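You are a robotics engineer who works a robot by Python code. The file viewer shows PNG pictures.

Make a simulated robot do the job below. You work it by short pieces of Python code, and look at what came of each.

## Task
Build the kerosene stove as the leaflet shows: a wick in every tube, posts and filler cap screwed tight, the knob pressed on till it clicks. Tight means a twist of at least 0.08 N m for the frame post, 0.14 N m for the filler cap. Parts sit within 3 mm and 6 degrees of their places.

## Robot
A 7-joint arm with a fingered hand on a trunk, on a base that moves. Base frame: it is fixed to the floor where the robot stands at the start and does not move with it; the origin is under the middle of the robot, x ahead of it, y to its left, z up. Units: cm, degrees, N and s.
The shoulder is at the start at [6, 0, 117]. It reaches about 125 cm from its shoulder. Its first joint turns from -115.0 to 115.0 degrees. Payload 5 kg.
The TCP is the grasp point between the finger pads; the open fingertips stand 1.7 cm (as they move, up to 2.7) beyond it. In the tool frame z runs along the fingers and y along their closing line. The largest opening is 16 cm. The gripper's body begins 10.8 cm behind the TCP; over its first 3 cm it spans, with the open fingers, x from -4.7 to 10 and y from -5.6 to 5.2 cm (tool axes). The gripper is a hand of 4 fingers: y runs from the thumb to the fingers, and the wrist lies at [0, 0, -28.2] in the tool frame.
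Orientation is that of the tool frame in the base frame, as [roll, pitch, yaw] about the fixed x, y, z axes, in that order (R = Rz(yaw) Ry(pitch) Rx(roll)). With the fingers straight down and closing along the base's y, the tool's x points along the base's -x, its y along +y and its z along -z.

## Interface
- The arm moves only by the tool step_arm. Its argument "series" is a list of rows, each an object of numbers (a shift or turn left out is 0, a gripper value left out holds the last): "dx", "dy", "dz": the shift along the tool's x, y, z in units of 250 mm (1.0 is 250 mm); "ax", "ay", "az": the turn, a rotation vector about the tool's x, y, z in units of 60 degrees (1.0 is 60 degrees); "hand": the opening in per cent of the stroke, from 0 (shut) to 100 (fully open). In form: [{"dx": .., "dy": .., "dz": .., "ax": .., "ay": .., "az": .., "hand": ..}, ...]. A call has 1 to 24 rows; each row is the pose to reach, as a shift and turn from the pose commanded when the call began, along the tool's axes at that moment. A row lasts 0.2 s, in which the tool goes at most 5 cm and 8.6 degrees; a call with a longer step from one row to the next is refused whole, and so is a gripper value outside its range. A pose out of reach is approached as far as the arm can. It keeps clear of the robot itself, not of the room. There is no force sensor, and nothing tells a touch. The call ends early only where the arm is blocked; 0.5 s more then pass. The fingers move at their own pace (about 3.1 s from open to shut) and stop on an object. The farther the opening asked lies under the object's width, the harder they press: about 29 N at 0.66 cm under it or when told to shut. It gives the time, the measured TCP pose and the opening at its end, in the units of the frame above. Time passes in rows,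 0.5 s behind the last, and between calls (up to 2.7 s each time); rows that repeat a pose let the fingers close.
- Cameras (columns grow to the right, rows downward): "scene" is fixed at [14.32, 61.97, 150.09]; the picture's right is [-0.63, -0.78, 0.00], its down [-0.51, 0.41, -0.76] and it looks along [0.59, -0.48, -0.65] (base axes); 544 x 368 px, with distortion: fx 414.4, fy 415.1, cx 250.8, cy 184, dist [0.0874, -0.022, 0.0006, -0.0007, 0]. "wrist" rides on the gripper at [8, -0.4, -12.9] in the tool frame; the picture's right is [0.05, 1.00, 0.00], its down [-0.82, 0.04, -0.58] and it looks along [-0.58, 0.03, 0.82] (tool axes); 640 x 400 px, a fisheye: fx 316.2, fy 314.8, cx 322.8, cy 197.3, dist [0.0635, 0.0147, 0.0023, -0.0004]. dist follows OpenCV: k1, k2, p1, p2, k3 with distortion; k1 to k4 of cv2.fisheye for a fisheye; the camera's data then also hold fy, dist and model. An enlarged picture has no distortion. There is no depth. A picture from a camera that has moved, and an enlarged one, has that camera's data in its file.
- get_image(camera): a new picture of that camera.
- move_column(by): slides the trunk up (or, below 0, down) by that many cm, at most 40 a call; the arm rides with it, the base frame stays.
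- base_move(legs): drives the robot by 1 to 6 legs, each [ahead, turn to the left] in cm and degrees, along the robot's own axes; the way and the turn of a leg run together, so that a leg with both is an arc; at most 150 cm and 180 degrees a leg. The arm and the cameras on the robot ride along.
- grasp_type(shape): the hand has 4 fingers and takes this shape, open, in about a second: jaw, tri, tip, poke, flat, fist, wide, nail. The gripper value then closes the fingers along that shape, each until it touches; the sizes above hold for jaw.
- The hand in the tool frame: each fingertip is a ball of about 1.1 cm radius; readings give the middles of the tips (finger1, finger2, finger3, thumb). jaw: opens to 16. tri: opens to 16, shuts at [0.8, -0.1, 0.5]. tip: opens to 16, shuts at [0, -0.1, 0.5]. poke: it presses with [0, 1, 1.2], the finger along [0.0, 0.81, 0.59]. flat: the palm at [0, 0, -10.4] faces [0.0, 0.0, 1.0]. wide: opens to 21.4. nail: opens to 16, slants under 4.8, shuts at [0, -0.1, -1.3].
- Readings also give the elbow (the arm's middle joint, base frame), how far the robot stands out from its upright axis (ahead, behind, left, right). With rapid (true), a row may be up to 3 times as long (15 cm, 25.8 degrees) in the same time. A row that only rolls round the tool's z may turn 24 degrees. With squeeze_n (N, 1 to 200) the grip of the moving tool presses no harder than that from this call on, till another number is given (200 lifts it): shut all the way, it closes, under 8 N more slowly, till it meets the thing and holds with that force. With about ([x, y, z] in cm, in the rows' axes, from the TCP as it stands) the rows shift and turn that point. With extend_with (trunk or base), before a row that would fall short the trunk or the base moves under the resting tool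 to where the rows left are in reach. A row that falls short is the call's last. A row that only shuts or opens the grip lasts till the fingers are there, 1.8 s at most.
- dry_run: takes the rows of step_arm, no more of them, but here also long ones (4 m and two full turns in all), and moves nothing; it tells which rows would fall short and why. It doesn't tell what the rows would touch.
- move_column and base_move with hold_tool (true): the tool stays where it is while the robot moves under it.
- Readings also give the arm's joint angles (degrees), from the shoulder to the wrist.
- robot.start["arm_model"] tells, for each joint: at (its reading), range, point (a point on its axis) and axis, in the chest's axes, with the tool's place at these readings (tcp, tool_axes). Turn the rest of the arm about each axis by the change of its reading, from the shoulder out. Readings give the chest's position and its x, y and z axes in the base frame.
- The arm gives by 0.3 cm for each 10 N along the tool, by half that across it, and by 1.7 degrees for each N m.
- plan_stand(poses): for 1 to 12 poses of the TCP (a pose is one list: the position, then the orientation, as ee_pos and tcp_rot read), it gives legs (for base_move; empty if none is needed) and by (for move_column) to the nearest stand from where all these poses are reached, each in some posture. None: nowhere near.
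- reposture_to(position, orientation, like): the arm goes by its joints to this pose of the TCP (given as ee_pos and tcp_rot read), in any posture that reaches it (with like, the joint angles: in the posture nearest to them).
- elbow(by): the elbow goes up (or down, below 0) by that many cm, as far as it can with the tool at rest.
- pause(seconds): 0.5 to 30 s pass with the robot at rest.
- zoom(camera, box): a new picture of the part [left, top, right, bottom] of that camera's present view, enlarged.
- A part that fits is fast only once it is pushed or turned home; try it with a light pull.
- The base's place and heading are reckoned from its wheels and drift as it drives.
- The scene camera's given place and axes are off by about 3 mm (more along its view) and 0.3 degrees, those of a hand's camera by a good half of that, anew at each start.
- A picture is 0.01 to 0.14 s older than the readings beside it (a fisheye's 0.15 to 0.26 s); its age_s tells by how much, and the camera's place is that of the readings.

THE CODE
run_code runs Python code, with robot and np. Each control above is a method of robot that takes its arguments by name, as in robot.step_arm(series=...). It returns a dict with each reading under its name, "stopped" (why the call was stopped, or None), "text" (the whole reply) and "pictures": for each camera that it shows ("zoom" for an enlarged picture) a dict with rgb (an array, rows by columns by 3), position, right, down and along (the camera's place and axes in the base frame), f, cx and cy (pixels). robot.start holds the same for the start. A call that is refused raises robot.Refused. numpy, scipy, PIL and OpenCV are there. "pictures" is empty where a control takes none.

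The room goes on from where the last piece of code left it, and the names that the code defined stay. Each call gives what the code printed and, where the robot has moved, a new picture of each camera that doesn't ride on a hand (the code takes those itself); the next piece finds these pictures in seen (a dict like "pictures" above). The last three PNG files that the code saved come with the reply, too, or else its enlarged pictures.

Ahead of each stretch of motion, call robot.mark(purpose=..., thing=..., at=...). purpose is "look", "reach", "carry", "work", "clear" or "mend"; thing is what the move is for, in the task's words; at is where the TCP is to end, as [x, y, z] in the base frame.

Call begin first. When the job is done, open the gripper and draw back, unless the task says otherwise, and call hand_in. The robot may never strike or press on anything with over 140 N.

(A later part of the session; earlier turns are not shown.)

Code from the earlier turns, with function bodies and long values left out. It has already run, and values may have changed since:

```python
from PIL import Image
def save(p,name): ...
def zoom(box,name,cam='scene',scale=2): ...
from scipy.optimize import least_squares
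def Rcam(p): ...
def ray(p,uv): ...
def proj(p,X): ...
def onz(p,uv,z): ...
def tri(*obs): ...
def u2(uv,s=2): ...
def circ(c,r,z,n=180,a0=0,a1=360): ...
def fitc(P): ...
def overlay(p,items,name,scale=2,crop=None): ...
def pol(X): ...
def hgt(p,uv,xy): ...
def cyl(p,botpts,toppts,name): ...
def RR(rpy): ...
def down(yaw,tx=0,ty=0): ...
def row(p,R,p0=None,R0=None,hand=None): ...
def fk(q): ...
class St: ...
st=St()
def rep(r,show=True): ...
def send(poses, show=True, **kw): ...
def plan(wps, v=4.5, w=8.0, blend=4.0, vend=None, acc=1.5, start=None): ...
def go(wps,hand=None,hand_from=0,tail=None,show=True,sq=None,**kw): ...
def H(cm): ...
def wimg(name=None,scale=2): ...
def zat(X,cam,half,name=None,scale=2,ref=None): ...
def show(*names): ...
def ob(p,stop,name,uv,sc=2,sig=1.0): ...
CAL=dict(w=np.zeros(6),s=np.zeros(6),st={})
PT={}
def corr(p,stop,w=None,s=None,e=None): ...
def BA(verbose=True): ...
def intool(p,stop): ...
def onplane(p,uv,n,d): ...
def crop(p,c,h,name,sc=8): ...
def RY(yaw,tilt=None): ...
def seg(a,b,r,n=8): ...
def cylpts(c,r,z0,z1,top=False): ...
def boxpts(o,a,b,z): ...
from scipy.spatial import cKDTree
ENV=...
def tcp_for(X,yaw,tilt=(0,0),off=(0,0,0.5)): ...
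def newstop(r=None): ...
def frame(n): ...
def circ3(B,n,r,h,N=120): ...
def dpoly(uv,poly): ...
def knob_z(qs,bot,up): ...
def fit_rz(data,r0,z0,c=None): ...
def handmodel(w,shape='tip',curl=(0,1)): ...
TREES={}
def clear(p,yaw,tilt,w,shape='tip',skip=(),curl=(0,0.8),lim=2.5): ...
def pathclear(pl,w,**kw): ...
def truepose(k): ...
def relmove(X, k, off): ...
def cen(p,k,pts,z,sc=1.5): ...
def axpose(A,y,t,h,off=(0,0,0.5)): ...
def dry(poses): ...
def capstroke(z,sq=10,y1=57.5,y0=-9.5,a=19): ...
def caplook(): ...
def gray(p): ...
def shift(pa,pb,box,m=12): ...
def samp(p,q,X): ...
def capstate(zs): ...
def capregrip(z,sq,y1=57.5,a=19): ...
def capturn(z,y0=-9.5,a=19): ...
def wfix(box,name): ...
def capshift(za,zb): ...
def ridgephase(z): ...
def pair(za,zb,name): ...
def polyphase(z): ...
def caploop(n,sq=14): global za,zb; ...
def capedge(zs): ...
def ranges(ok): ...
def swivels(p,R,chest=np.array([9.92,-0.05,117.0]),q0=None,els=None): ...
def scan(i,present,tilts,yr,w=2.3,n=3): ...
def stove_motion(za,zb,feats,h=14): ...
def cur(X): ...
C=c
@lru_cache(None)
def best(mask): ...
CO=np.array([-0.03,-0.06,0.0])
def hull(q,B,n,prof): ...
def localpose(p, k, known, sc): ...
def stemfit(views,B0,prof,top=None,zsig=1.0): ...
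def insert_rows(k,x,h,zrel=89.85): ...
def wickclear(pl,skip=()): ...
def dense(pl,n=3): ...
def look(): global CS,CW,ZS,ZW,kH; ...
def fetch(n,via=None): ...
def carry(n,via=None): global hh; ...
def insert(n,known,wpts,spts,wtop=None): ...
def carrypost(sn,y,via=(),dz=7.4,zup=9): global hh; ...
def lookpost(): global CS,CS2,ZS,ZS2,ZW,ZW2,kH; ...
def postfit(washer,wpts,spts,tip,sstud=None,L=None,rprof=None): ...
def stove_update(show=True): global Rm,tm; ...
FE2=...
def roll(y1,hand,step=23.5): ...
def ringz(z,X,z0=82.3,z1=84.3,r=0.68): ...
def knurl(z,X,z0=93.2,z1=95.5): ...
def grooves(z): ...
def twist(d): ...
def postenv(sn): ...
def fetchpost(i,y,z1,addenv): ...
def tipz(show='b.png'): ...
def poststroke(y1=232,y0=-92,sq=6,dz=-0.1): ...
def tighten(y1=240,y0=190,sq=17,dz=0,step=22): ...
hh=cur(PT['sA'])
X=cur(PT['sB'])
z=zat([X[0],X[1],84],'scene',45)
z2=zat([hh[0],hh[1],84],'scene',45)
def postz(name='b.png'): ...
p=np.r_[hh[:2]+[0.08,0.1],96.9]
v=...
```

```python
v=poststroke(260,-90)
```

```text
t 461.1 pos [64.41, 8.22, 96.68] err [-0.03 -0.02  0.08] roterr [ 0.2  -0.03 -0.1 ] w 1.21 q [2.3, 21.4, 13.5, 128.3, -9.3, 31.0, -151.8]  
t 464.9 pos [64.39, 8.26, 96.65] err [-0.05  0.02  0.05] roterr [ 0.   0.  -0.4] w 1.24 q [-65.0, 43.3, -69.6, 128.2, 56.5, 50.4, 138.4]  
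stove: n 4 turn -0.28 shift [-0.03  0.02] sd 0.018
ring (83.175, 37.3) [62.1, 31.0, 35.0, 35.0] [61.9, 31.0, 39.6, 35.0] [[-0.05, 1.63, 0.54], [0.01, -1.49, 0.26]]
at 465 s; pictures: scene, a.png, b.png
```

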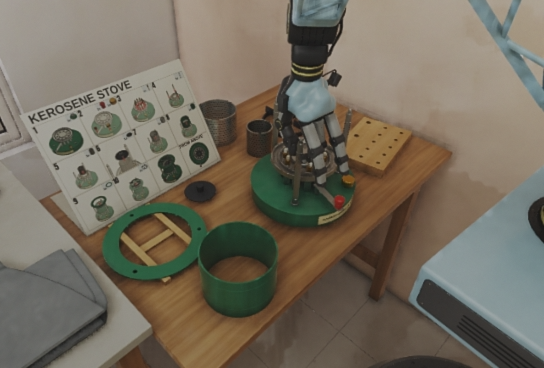

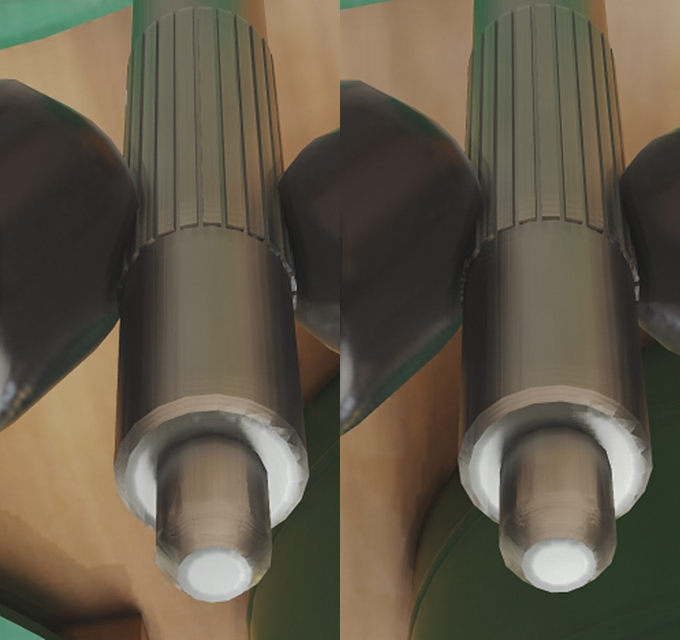

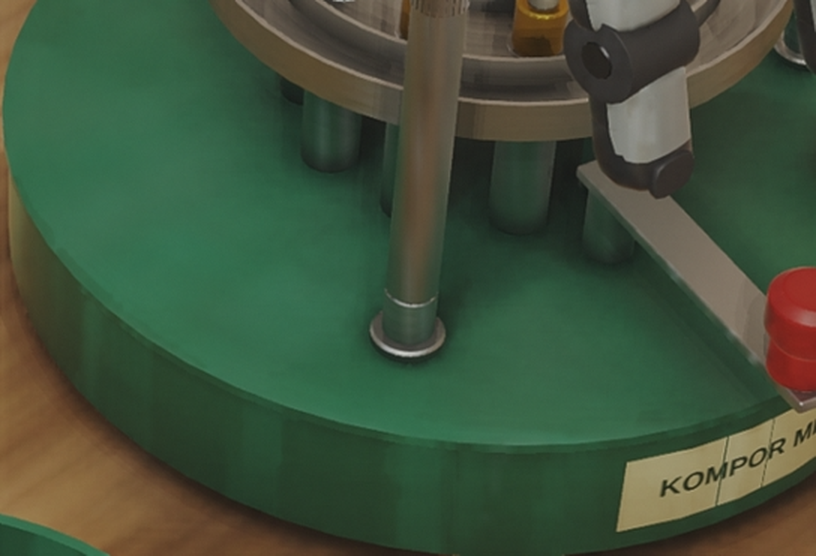

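```python
tighten(250,60,17,dz=-0.05)
```

```text
t 471.3 pos [64.52, 8.13, 96.48] err [ 0.08 -0.11 -0.07] roterr [ 0.25 -0.2  -0.2 ] w 1.07 q [0.3, 21.3, 11.2, 128.4, -7.7, 30.8, -143.0]  
t 473.6 pos [64.3, 8.19, 96.56] err [-0.14 -0.05  0.01] roterr [-0.   0.  -0.1] w 1.08 q [-40.0, 24.8, -35.2, 128.4, 25.8, 33.5, 15.5]  
stove: n 6 turn -0.98 shift [0.03 0.08] sd 0.017
ring (83.085, 17.9) [[-0.01, 1.62, 0.54], [-0.07, -1.45, 0.42]] [[0.03, 1.4, 0.5], [0.03, -1.55, 0.35]]
[297, 314, 334, 362, 384, 403, 418, 429] [276, 283, 301, 323, 348, 352, 374, 393, 408, 417]
at 474 s; pictures: scene, a.png, b.png
```

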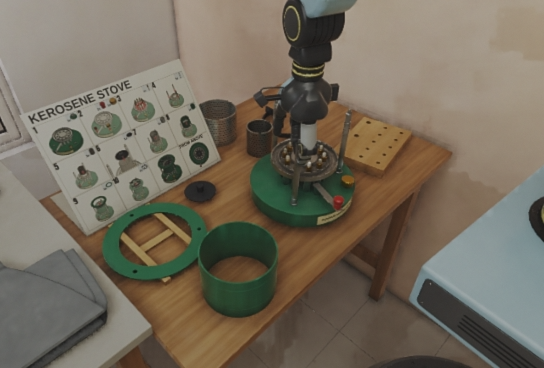

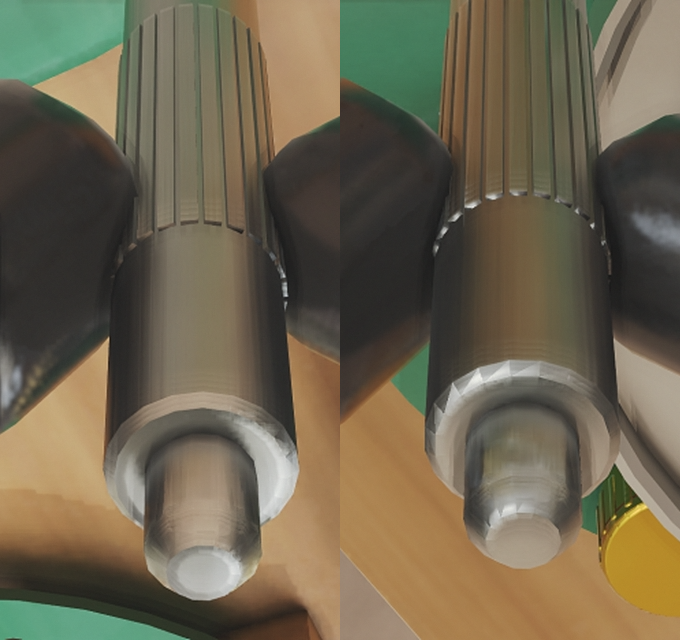

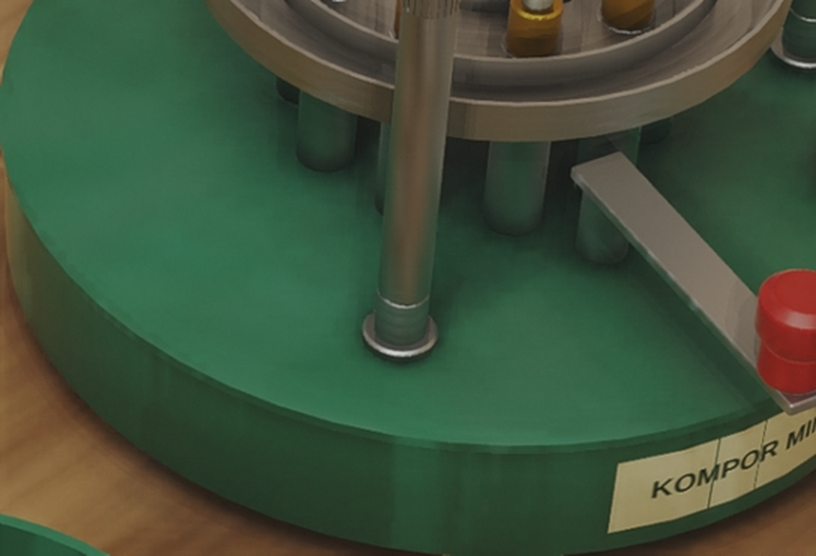

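```python
hh=cur(PT['sA']); print(hh,postz())
twist(22.5); hh=cur(PT['sA']); print(st.last['fingertips'][1::2],hh,postz())
```

```text
[64.5   8.3  82.89] (83.12, 31.9)
t 474.7 pos [64.28, 8.24, 96.58] err [-0.16 -0.    0.03] roterr [-0.04  0.22 -0.4 ] w 1.06 q [-45.1, 26.7, -41.5, 128.3, 30.9, 35.4, 33.6]  
[276, 283, 301, 323, 348, 352, 374, 393, 408, 417] [267, 285, 305, 358, 379, 397, 417, 423]
stove: n 4 turn -1.71 shift [0.1 0.2] sd 0.046
[[-0.04, 1.31, 0.47], [0.04, -1.63, 0.5]] [64.67  8.49 82.89] (83.14, 32.3)
at 475 s; pictures: scene, a.png, b.png
```

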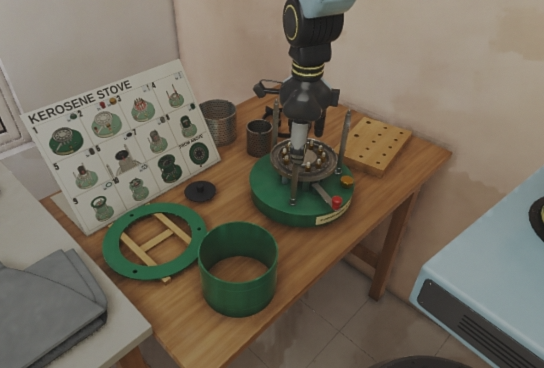

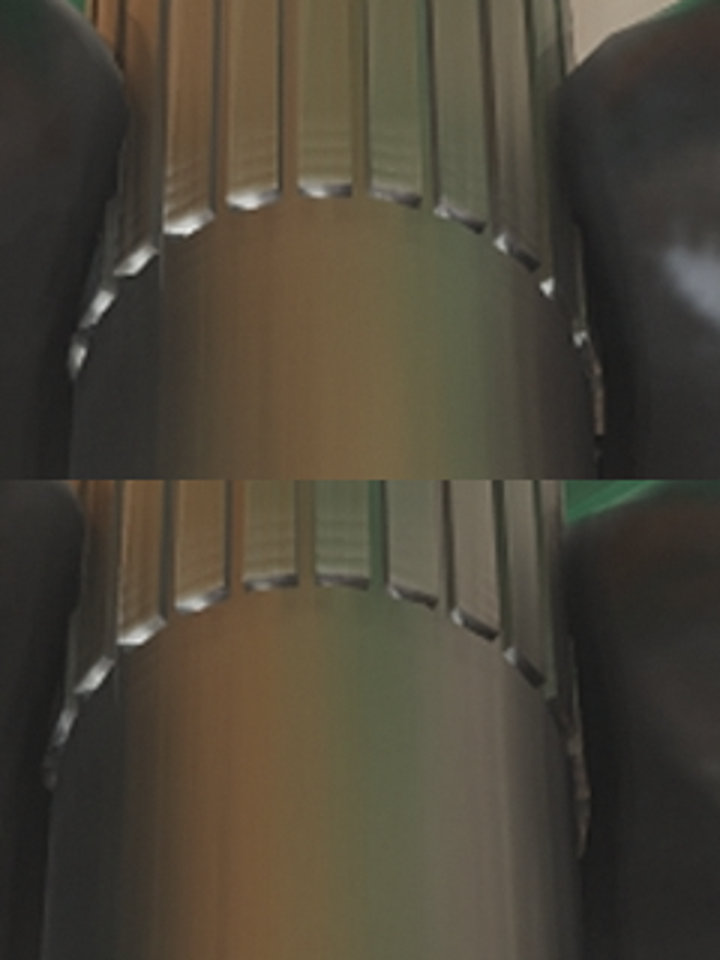

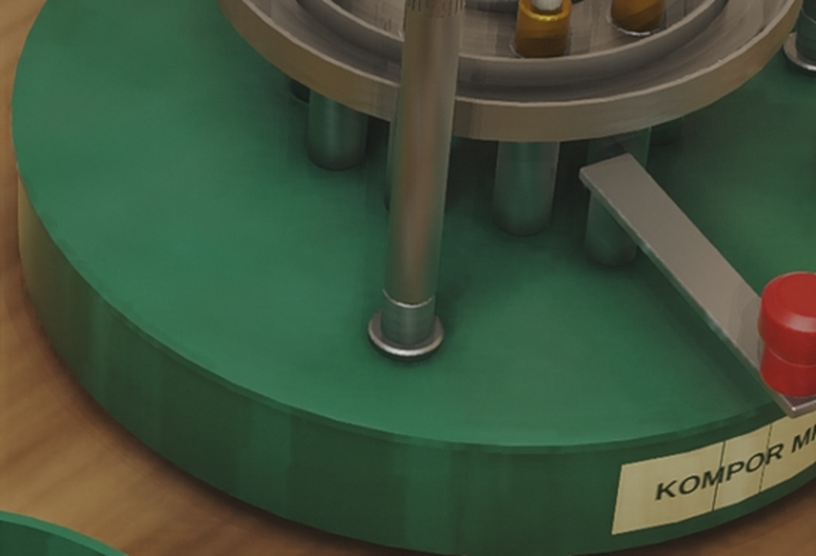

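```python
Zi=zat([92.2,-3.8,80.5],'scene',45,'a.png',2)
```

```text
at 475 s; pictures: a.png
```

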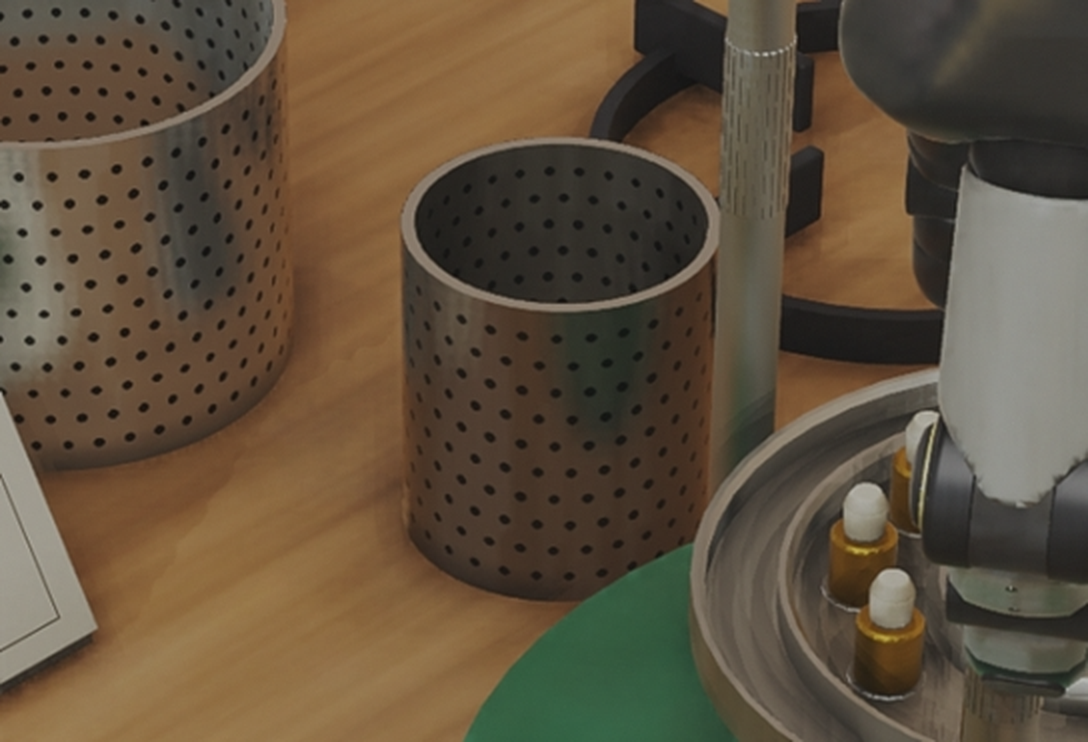

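```python
q=corr(Zi,'s')
topo=u2([(402,222),(560,139),(560,311),(450,163),(450,286),(670,161),(670,287)],2)
topi=u2([(415,222),(560,146),(560,303),(708,222),(460,167),(460,281),(660,165),(660,281)],2)
bot=u2([(412,540),(450,574),(500,594),(555,601)],2)
side=u2([(403,350),(404,450),(714,400),(711,470)],2)
def f(x):
    c=[x[0],x[1],76.05]
    return np.r_[dpoly(topo,proj(q,circ3(c,[0,0,1],x[2],x[4]))),dpoly(topi,proj(q,circ3(c,[0,0,1],x[3],x[4]))),dpoly(bot,proj(q,circ3(c,[0,0,1],x[2],0))),dpoly(side,hull(q,c,[0,0,1],[(x[2],0),(x[2],x[4])]))]
s=least_squares(f,[92.2,-3.8,3.85,3.55,8.3],diff_step=1e-4);print(s.x,s.fun.std()); IN=s.x.copy()
Zo=zat([106,1.2,81],'scene',45,'a.png',2)
```

```text
[92.17 -3.97  3.82  3.5   8.47] 0.4215952994493596
at 475 s; pictures: a.png
```

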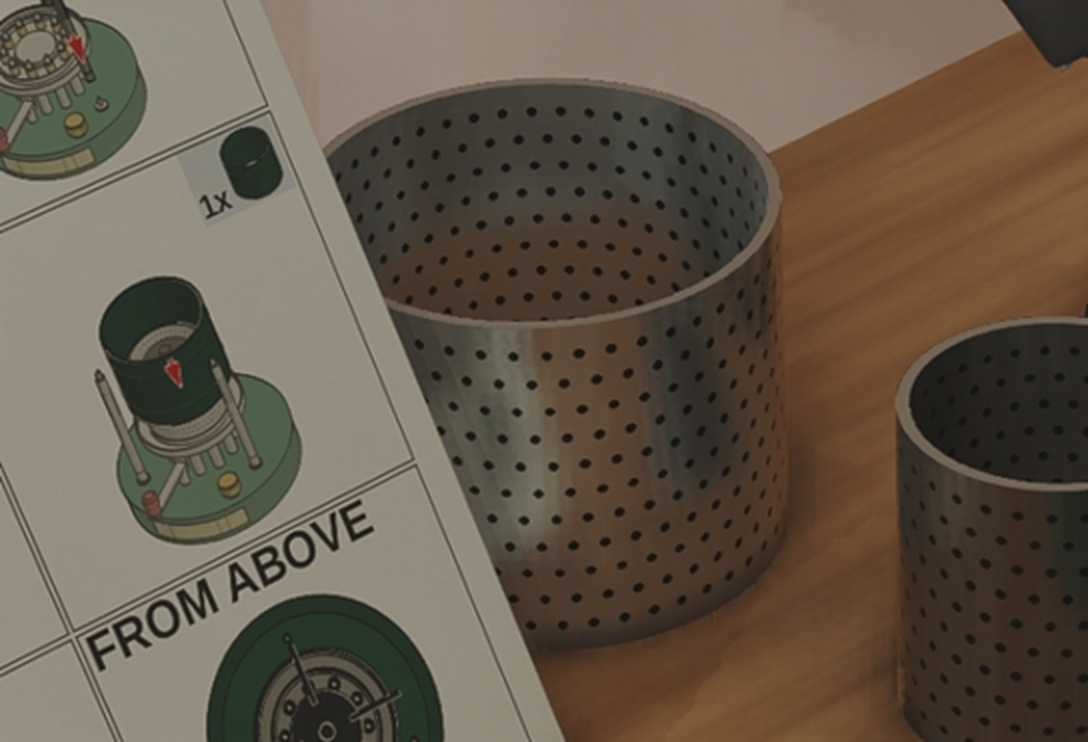

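```python
def sleevefit(q,topo,topi,bot,side,x0,z0=76.05):
    def f(x):
        c=[x[0],x[1],z0]
        return np.r_[dpoly(topo,proj(q,circ3(c,[0,0,1],x[2],x[4]))),dpoly(topi,proj(q,circ3(c,[0,0,1],x[3],x[4]))),dpoly(bot,proj(q,circ3(c,[0,0,1],x[2],0))),dpoly(side,hull(q,c,[0,0,1],[(x[2],0),(x[2],x[4])]))]
    s=least_squares(f,x0,diff_step=1e-4);print(s.x,s.fun.std()); return s.x
OU=sleevefit(corr(Zo,'s'),u2([(330,148),(420,98),(550,78),(680,101),(781,195),(700,293),(540,328),(400,310)],2),u2([(335,156),(420,105),(550,85),(680,109),(768,195),(700,283),(540,320),(400,302)],2),u2([(550,649),(620,641),(700,615),(765,570),(786,535)],2),u2([(784,300),(788,450)],2),[106,1.2,6,5.7,9.3])
ENV['inner']=cylpts(IN[:2],IN[2],76.05,84.55); ENV['outer']=cylpts(OU[:2],OU[2],76.05,76.05+OU[4])
for n,s_ in (('PA','sA'),('PB','sB'),('PC','sC')): ENV[n]=postenv(s_)
for y in (15,35,55):
    print(y,clear([IN[0],IN[1],83.3],y,(0,0),10.5,'jaw',lim=4))
c=cur(C)
for y in (15,35,45,55,65):
    print(y,clear([c[0],c[1],94.7],y,(0,0),10,'jaw',lim=4))
print(c,st.p,st.yaw)
```

```text
[106.36   1.06   6.07   5.74   9.41] 0.5322175848146248
15 {'inner': 0.84}
35 {'tank': 3.91, 'inner': 0.84}
55 {'tank': 2.4, 'inner': 0.84, 'outer': 2.26, 'PC': 3.47}
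15 {'in7': 3.32, 'in8': 3.24, 'in9': 3.6, 'in2': 3.82, 'in3': 3.4, 'PB': 1.84, 'PA': 2.13}
35 {'in7': 3.8, 'in8': 3.39, 'in4': 3.84, 'in9': 3.44, 'in3': 3.36, 'PB': 3.99, 'PC': 3.73, 'PA': 0.98}
45 {'in0': 3.87, 'in8': 3.35, 'in4': 3.49, 'in9': 3.35, 'in3': 3.56, 'PC': 2.63, 'PA': 1.43}
55 {'in0': 3.59, 'in8': 3.42, 'in4': 3.3, 'in9': 3.26, 'in3': 3.9, 'PC': 1.68, 'PA': 2.35}
65 {'in0': 3.47, 'in8': 3.67, 'in4': 3.26, 'in9': 3.32, 'PC': 1.09, 'PA': 3.4}
[70.32  0.09] [64.44  8.24 96.55] 37.5
at 475 s; pictures: none, as the robot has not moved
```

```python
y=50; hov=np.array([IN[0],IN[1],91.0])-CO
pl=plan([(np.r_[st.p[:2],104.5],st.yaw),(np.array([hov[0]-2,hov[1],104.5]),y),(hov,y)],blend=[2.5,5],vend=1.6,acc=1.8)
print(len(pl),pathclear(dense(pl),3.0,curl=(0,),lim=2.5), clear(hov,y,(0,0),16,'jaw',lim=4))
print([clear([IN[0],IN[1],z],y,(0,0),w,'jaw',lim=3) for z,w in ((88,15),(86,14),(84,13),(83.5,12))])
robot.mark(purpose='clear',thing='frame post',at=[st.p[0],st.p[1],104])
send([(st.p,st.yaw,st.tilt,H(3.0))],show=False)
robot.mark(purpose='reach',thing='inner perforated sleeve',at=[IN[0],IN[1],83.5])
send([(p,yy,tt,H(3.0)) for p,yy,tt in pl])
r=robot.grasp_type(shape='jaw'); st.hand=100; rep(r); print(r['fingertips'])
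kI=newstop(); WI=wimg(); stove_update()
overlay(corr(WI,kI),[circ(IN[:2],IN[2],76.05+IN[4],60),circ(IN[:2],IN[3],76.05,60),circ(OU[:2],OU[2],76.05+OU[4],60)],'a.png')
```

```text
13 {'PA': 0.76} {'PC': 2.89}
[{}, {'inner': 2.78, 'outer': 2.77}, {'tank': 2.35, 'inner': 1.29, 'outer': 2.76}, {'tank': 2.32, 'inner': 0.95, 'outer': 2.74}]
t 479.5 pos [92.26, -4.13, 90.98] err [ 0.06 -0.22 -0.02] roterr [-0.08  0.06 -0.2 ] w 3.07 q [-18.5, 52.7, -33.9, 85.5, 33.9, 52.4, 14.0]  
t 480.4 pos [92.26, -4.17, 90.95] err [ 0.06 -0.26 -0.05] roterr [-0.08  0.06 -0.2 ] w 15.97 q [-18.5, 52.7, -33.9, 85.5, 33.9, 52.5, 14.0]  
[[2.96, 9.17, 0.6], [0.03, 8.89, 0.74], [-2.97, 9.18, 0.57], [0.01, -8.88, 0.6]]
stove: n 4 turn -1.75 shift [0.1 0.2] sd 0.042
at 480 s; pictures: scene, a.png
```

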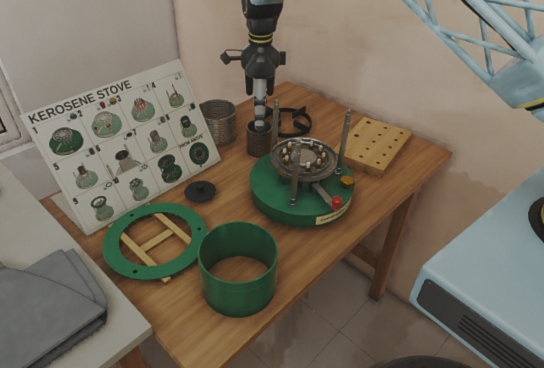

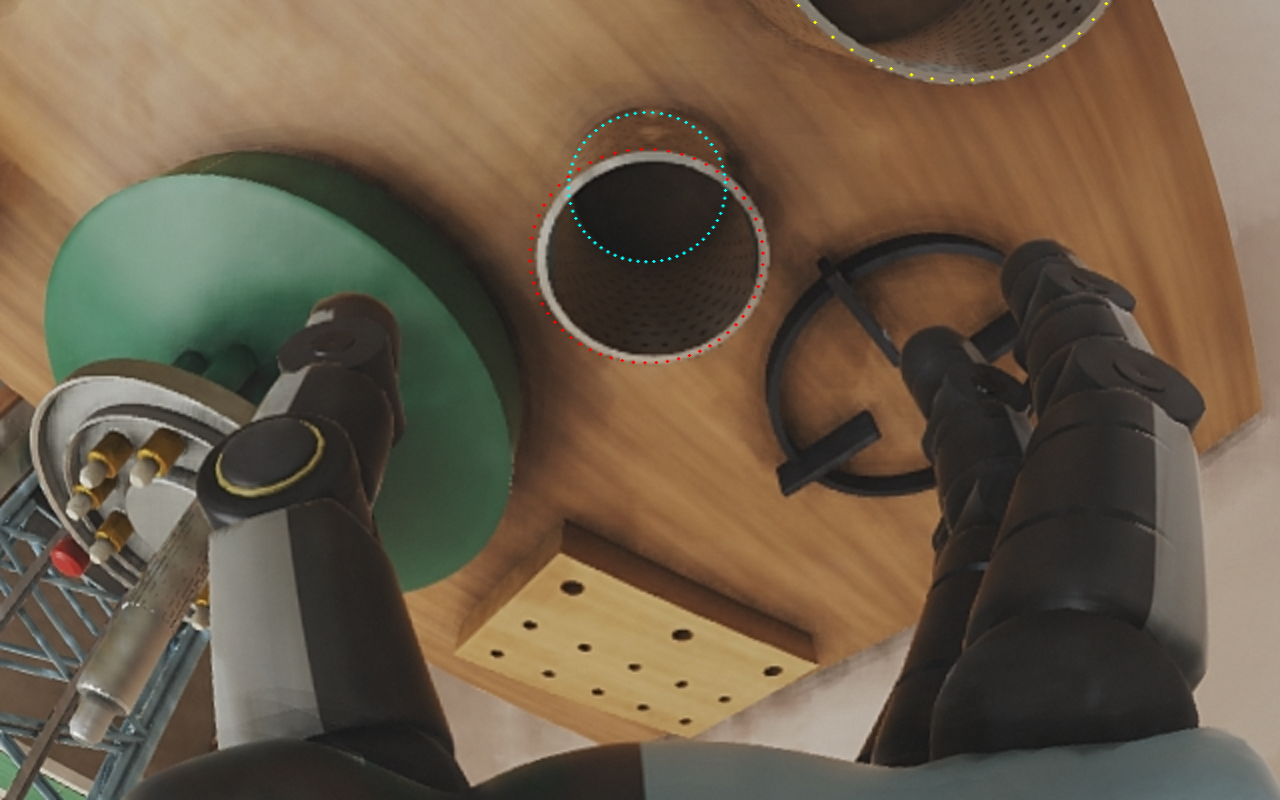

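```python
Zs=zat([70.3,0,88],'scene',45); c=cur(C); print(c)
overlay(corr(Zs,'s'),[circ(c,8.3,88.3,60),circ(c,6.18,88.3,60),circ(c,3.17,88.3,40)],'a.png',2.5)
Zp=zat([70.3,0,99],'scene',54); 
overlay(corr(Zp,'s'),[np.array([np.r_[cur(PT[s_])[:2],99.97] for s_ in ('sA','sB','sC')])],'b.png',2.5)
print(FE2)
```

```text
[70.32  0.08]
[array([64.31,  8.12, 81.68]), array([55.34,  3.18, 86.59]), array([55.34,  3.18, 84.19]), array([60.94, -6.77, 83.44]), array([58.43,  5.69, 79.5 ]), array([56.94,  4.59, 79.5 ]), array([64.08,  1.48, 84.  ]), array([68.03,  4.47, 81.5 ]), array([65.78,  2.54, 81.5 ])]
at 480 s; pictures: a.png, b.png
```

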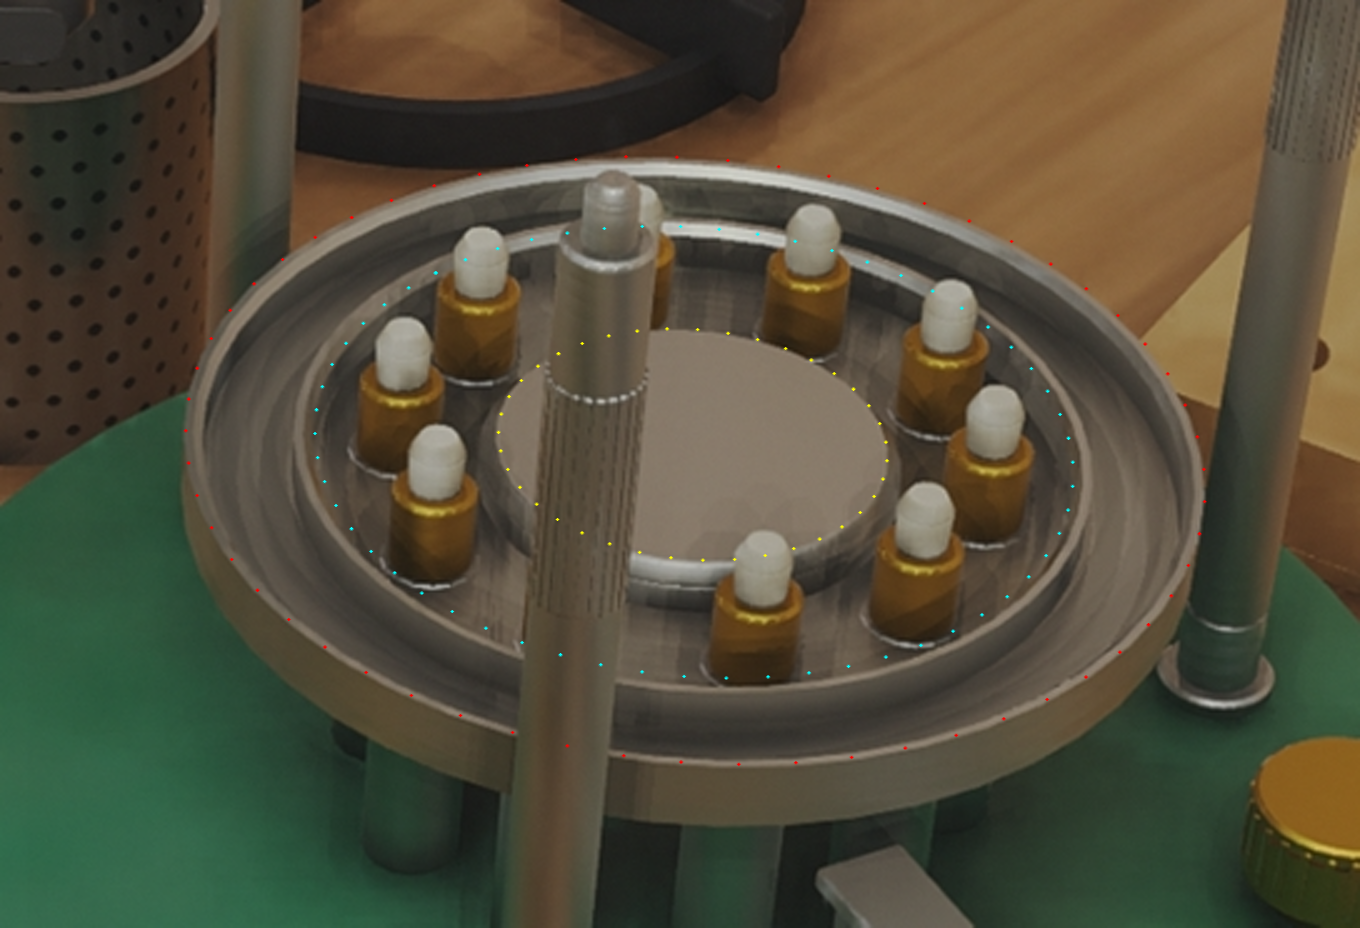

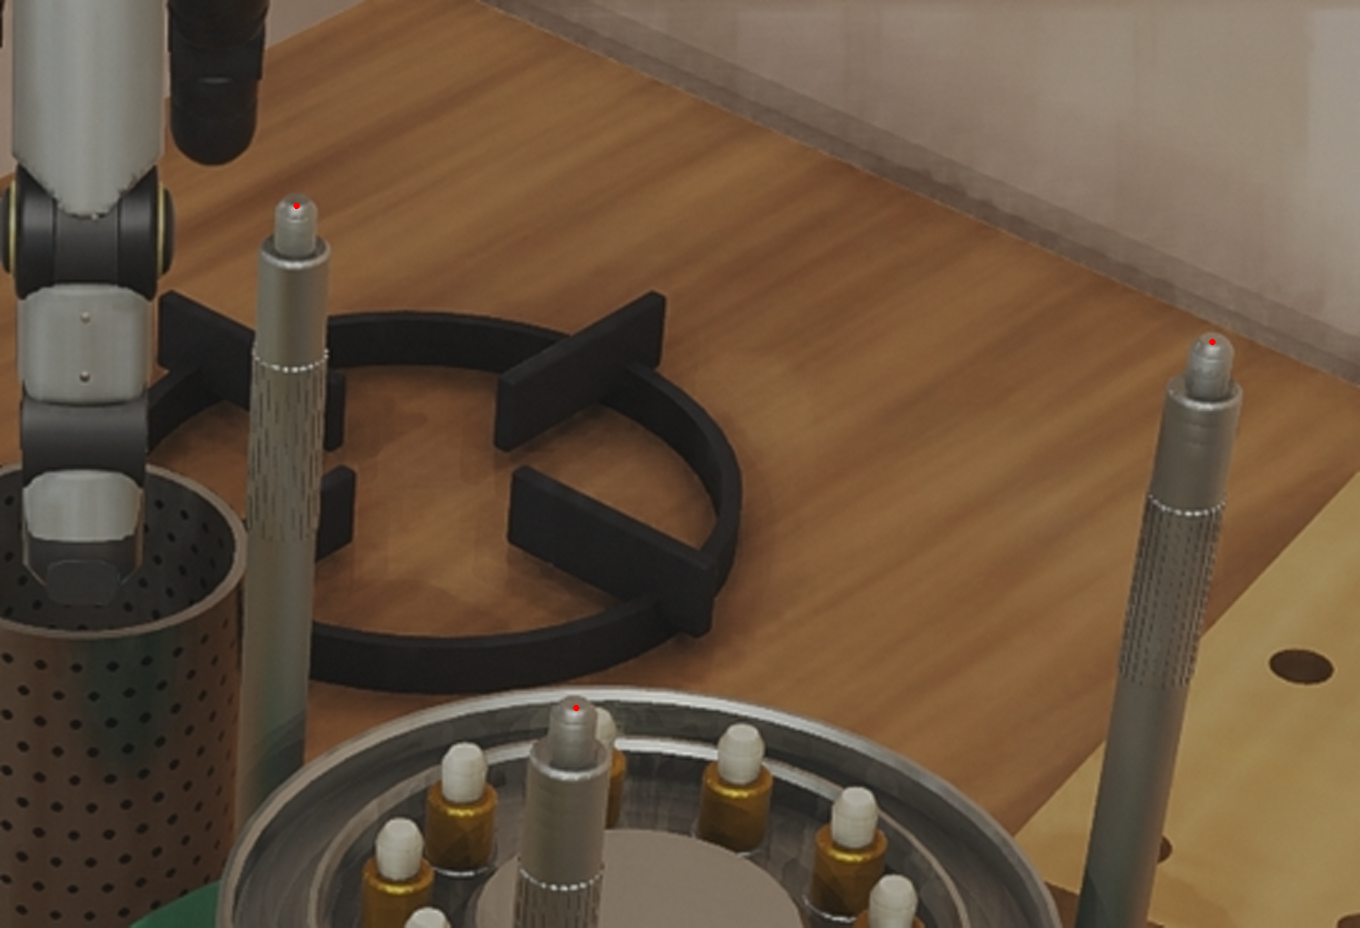

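```python
y=50; g=np.array([92.21,-4.0,83.6])-np.array([0.0,-0.12,0])
pl=plan([(g,y)],acc=1.3,vend=0.8,v=2.2)
r=send([(p,yy,tt,H(10)) for p,yy,tt in pl]+[(g,y,(0,0),H(10)),(g,y,(0,0),0),(g,y,(0,0),0)],squeeze_n=8); print(len(pl),r['fingertips'])
WI2=wimg('a.png'); kI2=newstop(); Zi2=zat([92.2,-3.8,82],'scene',45,'b.png',2)
```

```text
t 484.0 pos [92.3, -4.21, 83.59] err [ 0.09 -0.33 -0.01] roterr [-0.08  0.06 -0.2 ] w 6.7 q [-16.4, 57.8, -30.7, 85.1, 35.8, 47.2, 12.8]  
5 [[3.01, 3.41, 0.56], [-0.05, 4.52, 0.63], [-2.97, 3.38, 0.59], [0.0, -5.31, 0.4]]
at 484 s; pictures: scene, a.png, b.png
```

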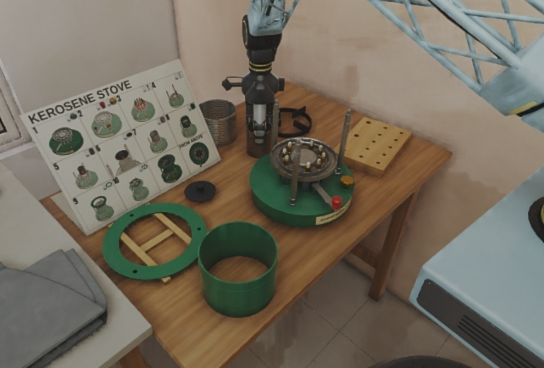

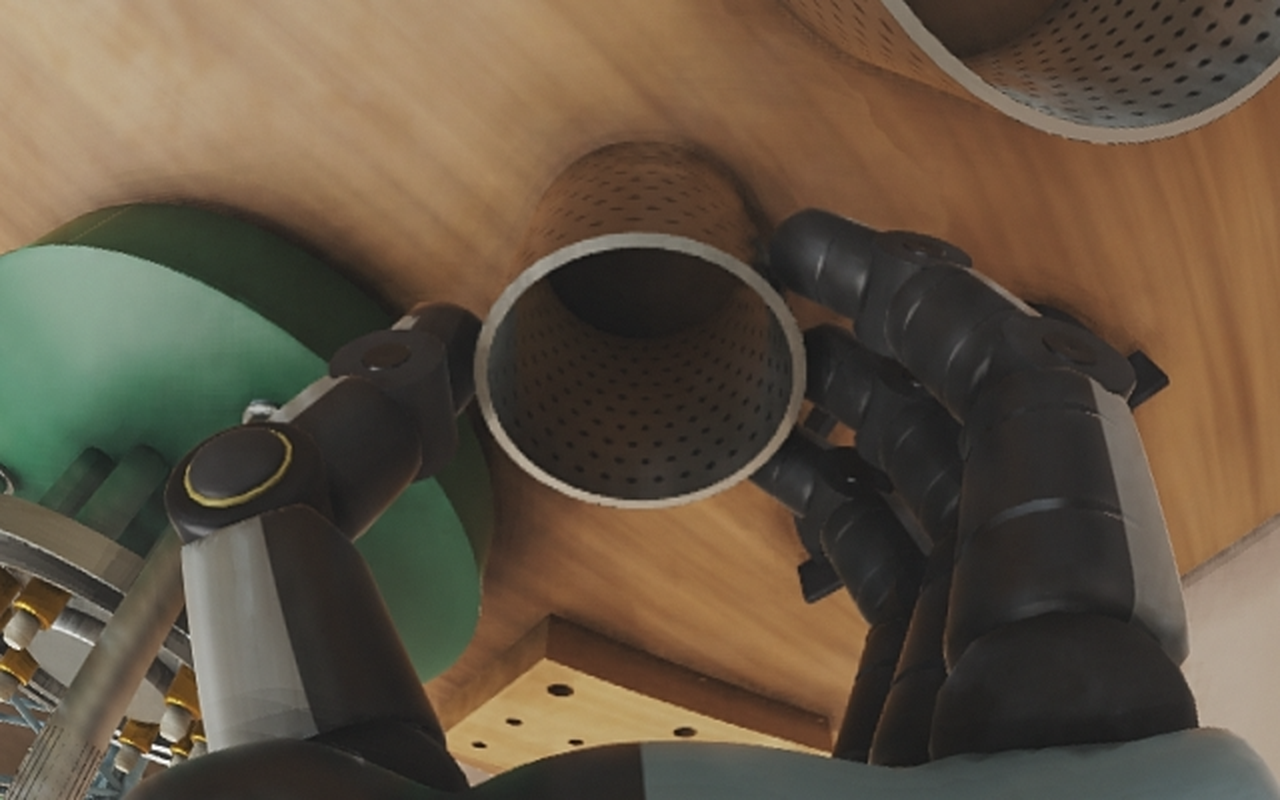

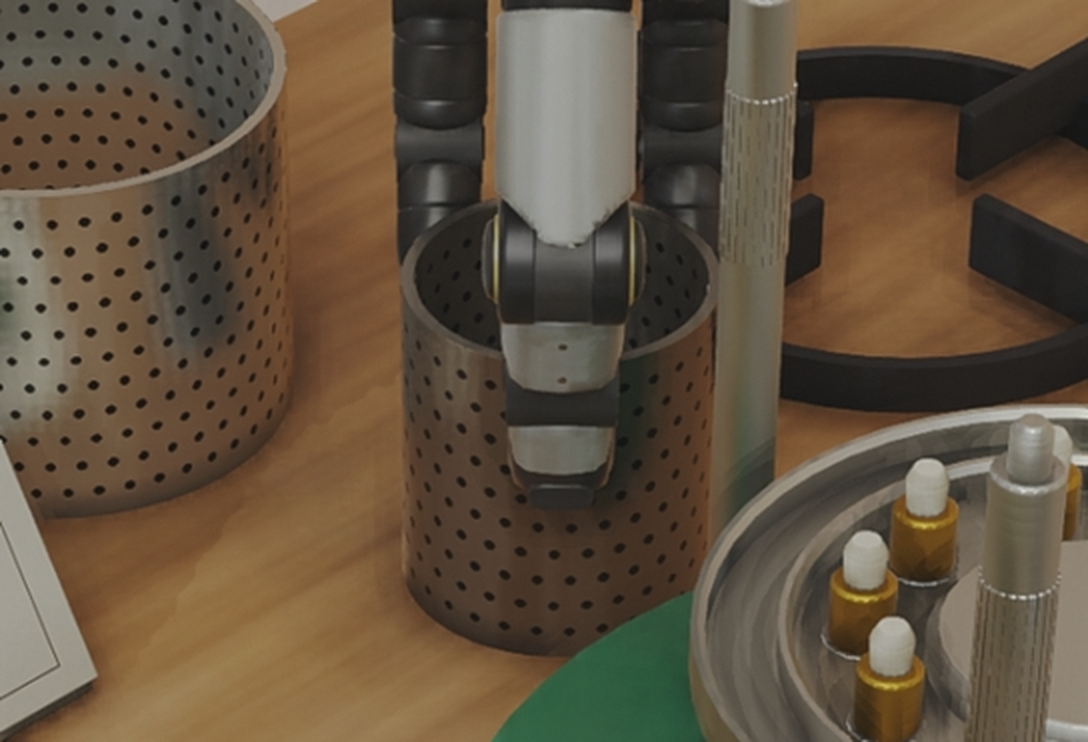

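```python
def objclear(pl,P,lim=3,skip=(),start=0):
    out={}
    for p,yy,tt in dense(pl)[start:]:
        X=RY(yy,tt).apply(P)+p
        for k,E in ENV.items():
            if k in skip: continue
            if k not in TREES or TREES[k][0] is not E: TREES[k]=(E,cKDTree(E))
            d=round(float(TREES[k][1].query(X)[0].min()),2)
            if d<lim: out[k]=min(out.get(k,9),d)
    return out
ENV.pop('inner',None)
c=cur(C); y=50; offI=np.array([0,-0.395,7.55])
g=tcp_for([c[0],c[1],90.5],y,(0,0),offI)-np.array([-0.03,-0.08,0]); p0=st.p.copy()
pl=plan([(p0+[0,0,11],y),(np.array([88,-7.5,103.3]),y),(np.array([79,-7.2,103.3]),y),(np.r_[g[:2],103.3],y),(g,y)],blend=[5,4,4,2.5],acc=1.3,vend=0.9,v=4)
P=cylpts([0,-0.395],3.85,-0.95,7.55)
print(len(pl),pathclear(dense(pl),7.7,shape='jaw'),objclear(pl,P),g)
```

```text
14 {'PC': 2.31} {'PC': 2.38, 'in1': 0.69, 'in5': 1.06, 'in0': 0.71, 'in6': 1.14, 'in7': 1.09, 'in8': 0.95, 'in4': 0.9, 'in9': 0.82, 'in2': 0.73, 'in3': 0.8, 'plate': 2.23} [70.65 -0.09 98.05]
at 484 s; pictures: none, as the robot has not moved
```

```python
robot.mark(purpose='carry',thing='inner perforated sleeve',at=[g[0],g[1],94.95])
r=send([(p,yy,tt,0) for p,yy,tt in pl]); print(r['fingertips'])
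def looksleeve(zs=90,half=45,wbox=(230,10,420,200)):
    global kS,ZW,ZS,WF
    kS=newstop(); WF=wimg(); ZW=robot.zoom(camera='wrist',box=list(wbox))['pictures']['zoom']; c=cur(C)
    ZS=zat([c[0],c[1],zs],'scene',half,'b.png',2.5); Image.fromarray(ZW['rgb']).resize((int(ZW['rgb'].shape[1]*1.6),int(ZW['rgb'].shape[0]*1.6)),Image.BICUBIC).save('a.png')
looksleeve(91,45,(200,20,440,260))
```

```text
t 487.3 pos [70.51, -0.23, 98.2] err [-0.14 -0.14  0.15] roterr [-0.08  0.06 -0.3 ] w 6.43 q [-32.1, 29.0, -39.1, 120.1, 28.0, 40.2, 14.7]  
[[2.93, 3.27, 0.52], [0.0, 4.29, 0.62], [-3.02, 3.34, 0.63], [-0.06, -5.04, 0.37]]
at 487 s; pictures: scene, b.png, a.png
```

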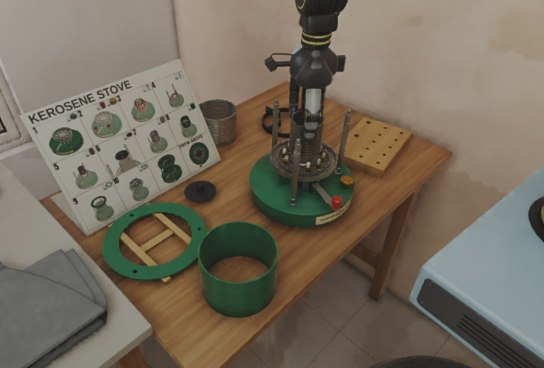

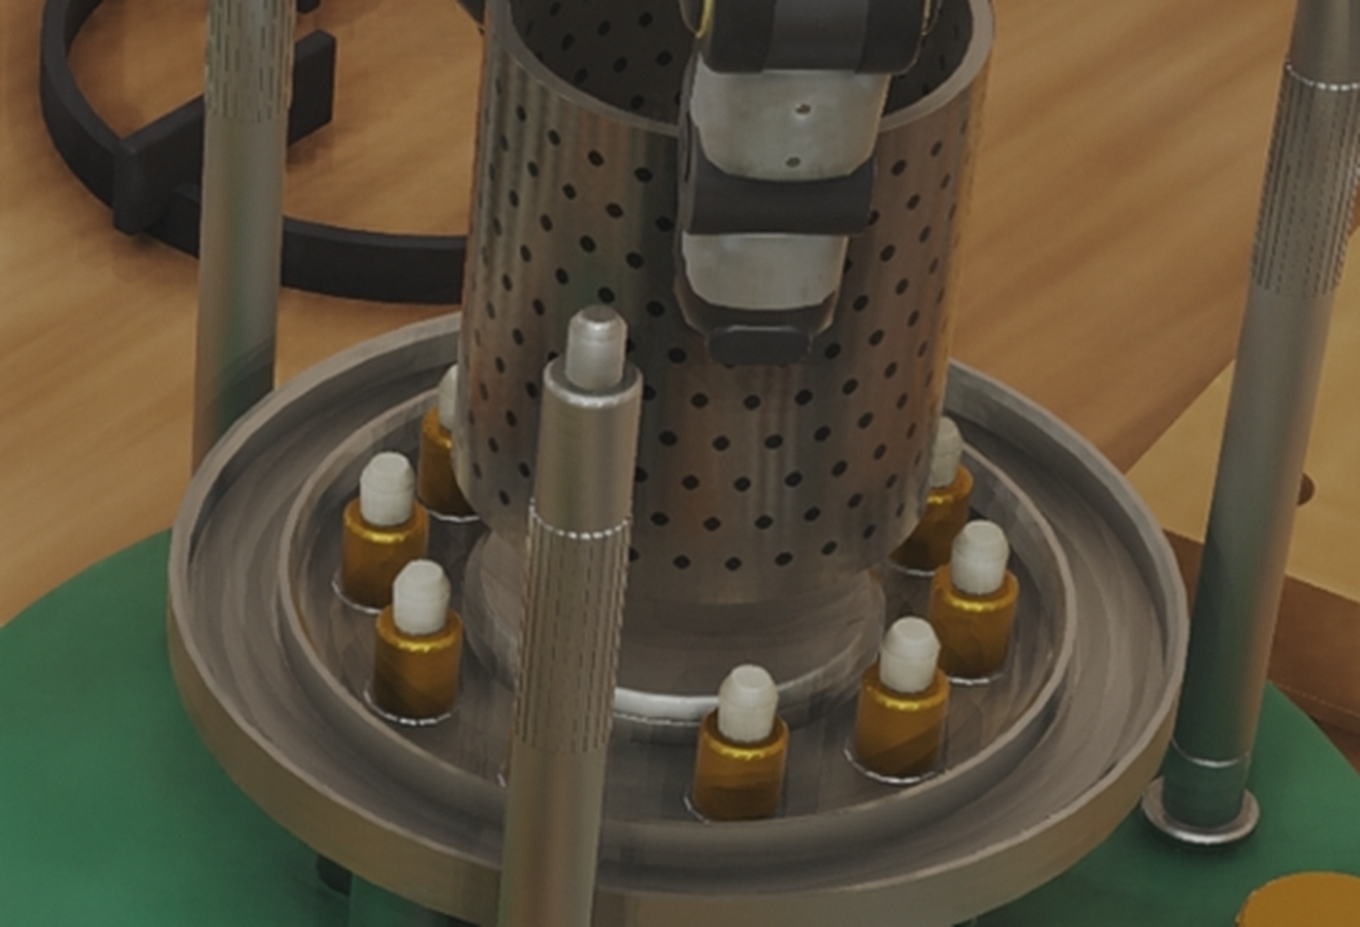

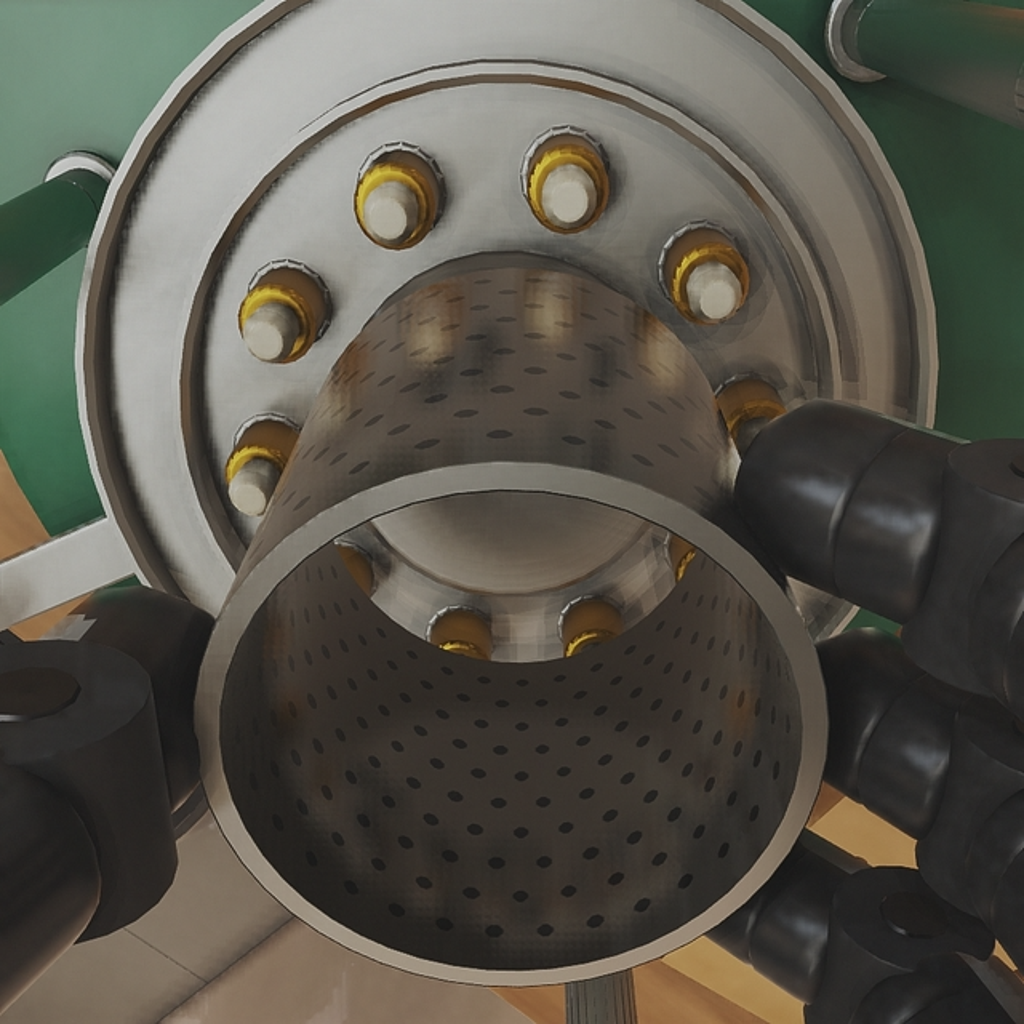

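```python
def cylfit(ro,ri,h,W,S,stove,zb0,sw=1.6,ss=2.5,show=True):
    c=cur(C); qs=corr(ZS,'s'); Z=[0,0,1]
    def res(q,D,sc,B,n):
        r=[]
        for k,uv in D.items():
            if not len(uv): continue
            poly=hull(q,B,n,[(ro,0),(ro,h)]) if k=='side' else proj(q,circ3(B,n,ro if k[1]=='o' else ri,h if k[0]=='t' else 0))
            r.append(dpoly(u2(uv,sc),poly))
        return np.concatenate(r) if r else np.zeros(0)
    def f(x):
        n=np.array([x[3],x[4],1]);n/=np.linalg.norm(n); qw=corr(ZW,kS,e=x[5:])
        r=[res(qw,W,sw,x[:3],n)/1.5,res(qs,S,ss,x[:3],n)/0.8,x[5:]/np.r_[[0.08]*3,[0.15]*3]]
        r+=[dpoly(u2(uv,sw),proj(qw,circ3([c[0],c[1],z],Z,rr,0)))/1.5 for rr,z,uv in stove]
        return np.concatenate(r)
    D=np.diag([.005]*3+[.0005]*2+[.005]*6)
    s=least_squares(f,[c[0],c[1],zb0,0,0,0,0,0,0,0,0],jac=lambda x:np.array([(f(x+d)-f(x-d))/(2*d.sum()) for d in D]).T); x=s.x; CAL['st'][kS]=x[5:]
    print('bottom',x[:3],'offset',c-x[:2],'tilt',np.degrees(x[3:5]),'e',x[5:],'rms',s.fun.std().round(2))
    n=np.r_[x[3:5],1]; it=[np.vstack([circ3(x[:3],n,ro,0,60),circ3(x[:3],n,ro,h,60)]),np.vstack([circ3(x[:3],n,ri,0,60),circ3(x[:3],n,ri,h,60)]),np.vstack([circ(c,rr,z,60) for rr,z,_ in stove])]
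    if show: overlay(corr(ZW,kS),it,'a.png',sw); overlay(qs,it,'b.png',2)
    return x
xs=cylfit(3.82,3.5,8.47,dict(to=[(510,461),(194,720),(828,710),(510,987),(300,528),(720,526)],ti=[(510,490),(219,720),(802,715),(510,970)],bo=[(510,251),(420,277),(610,283),(680,340)],bi=[(520,662),(400,622),(630,628)]),
 dict(side=[(457,400),(470,200),(965,230),(938,440)],bo=[(720,603),(830,585),(900,540)],to=[(660,131),(900,126)]),[(8.3,88.3,[(76,360),(100,225),(180,72),(941,370),(905,195),(835,78)]),(3.17,88.3,[(520,595)])],90.6)
```

```text
bottom [70.4   0.02 90.53] offset [-0.08  0.06] tilt [-0.4  -0.88] e [-0.15 -0.05 -0.06  0.05 -0.23 -0.01] rms 1.5
at 487 s; pictures: a.png, b.png
```

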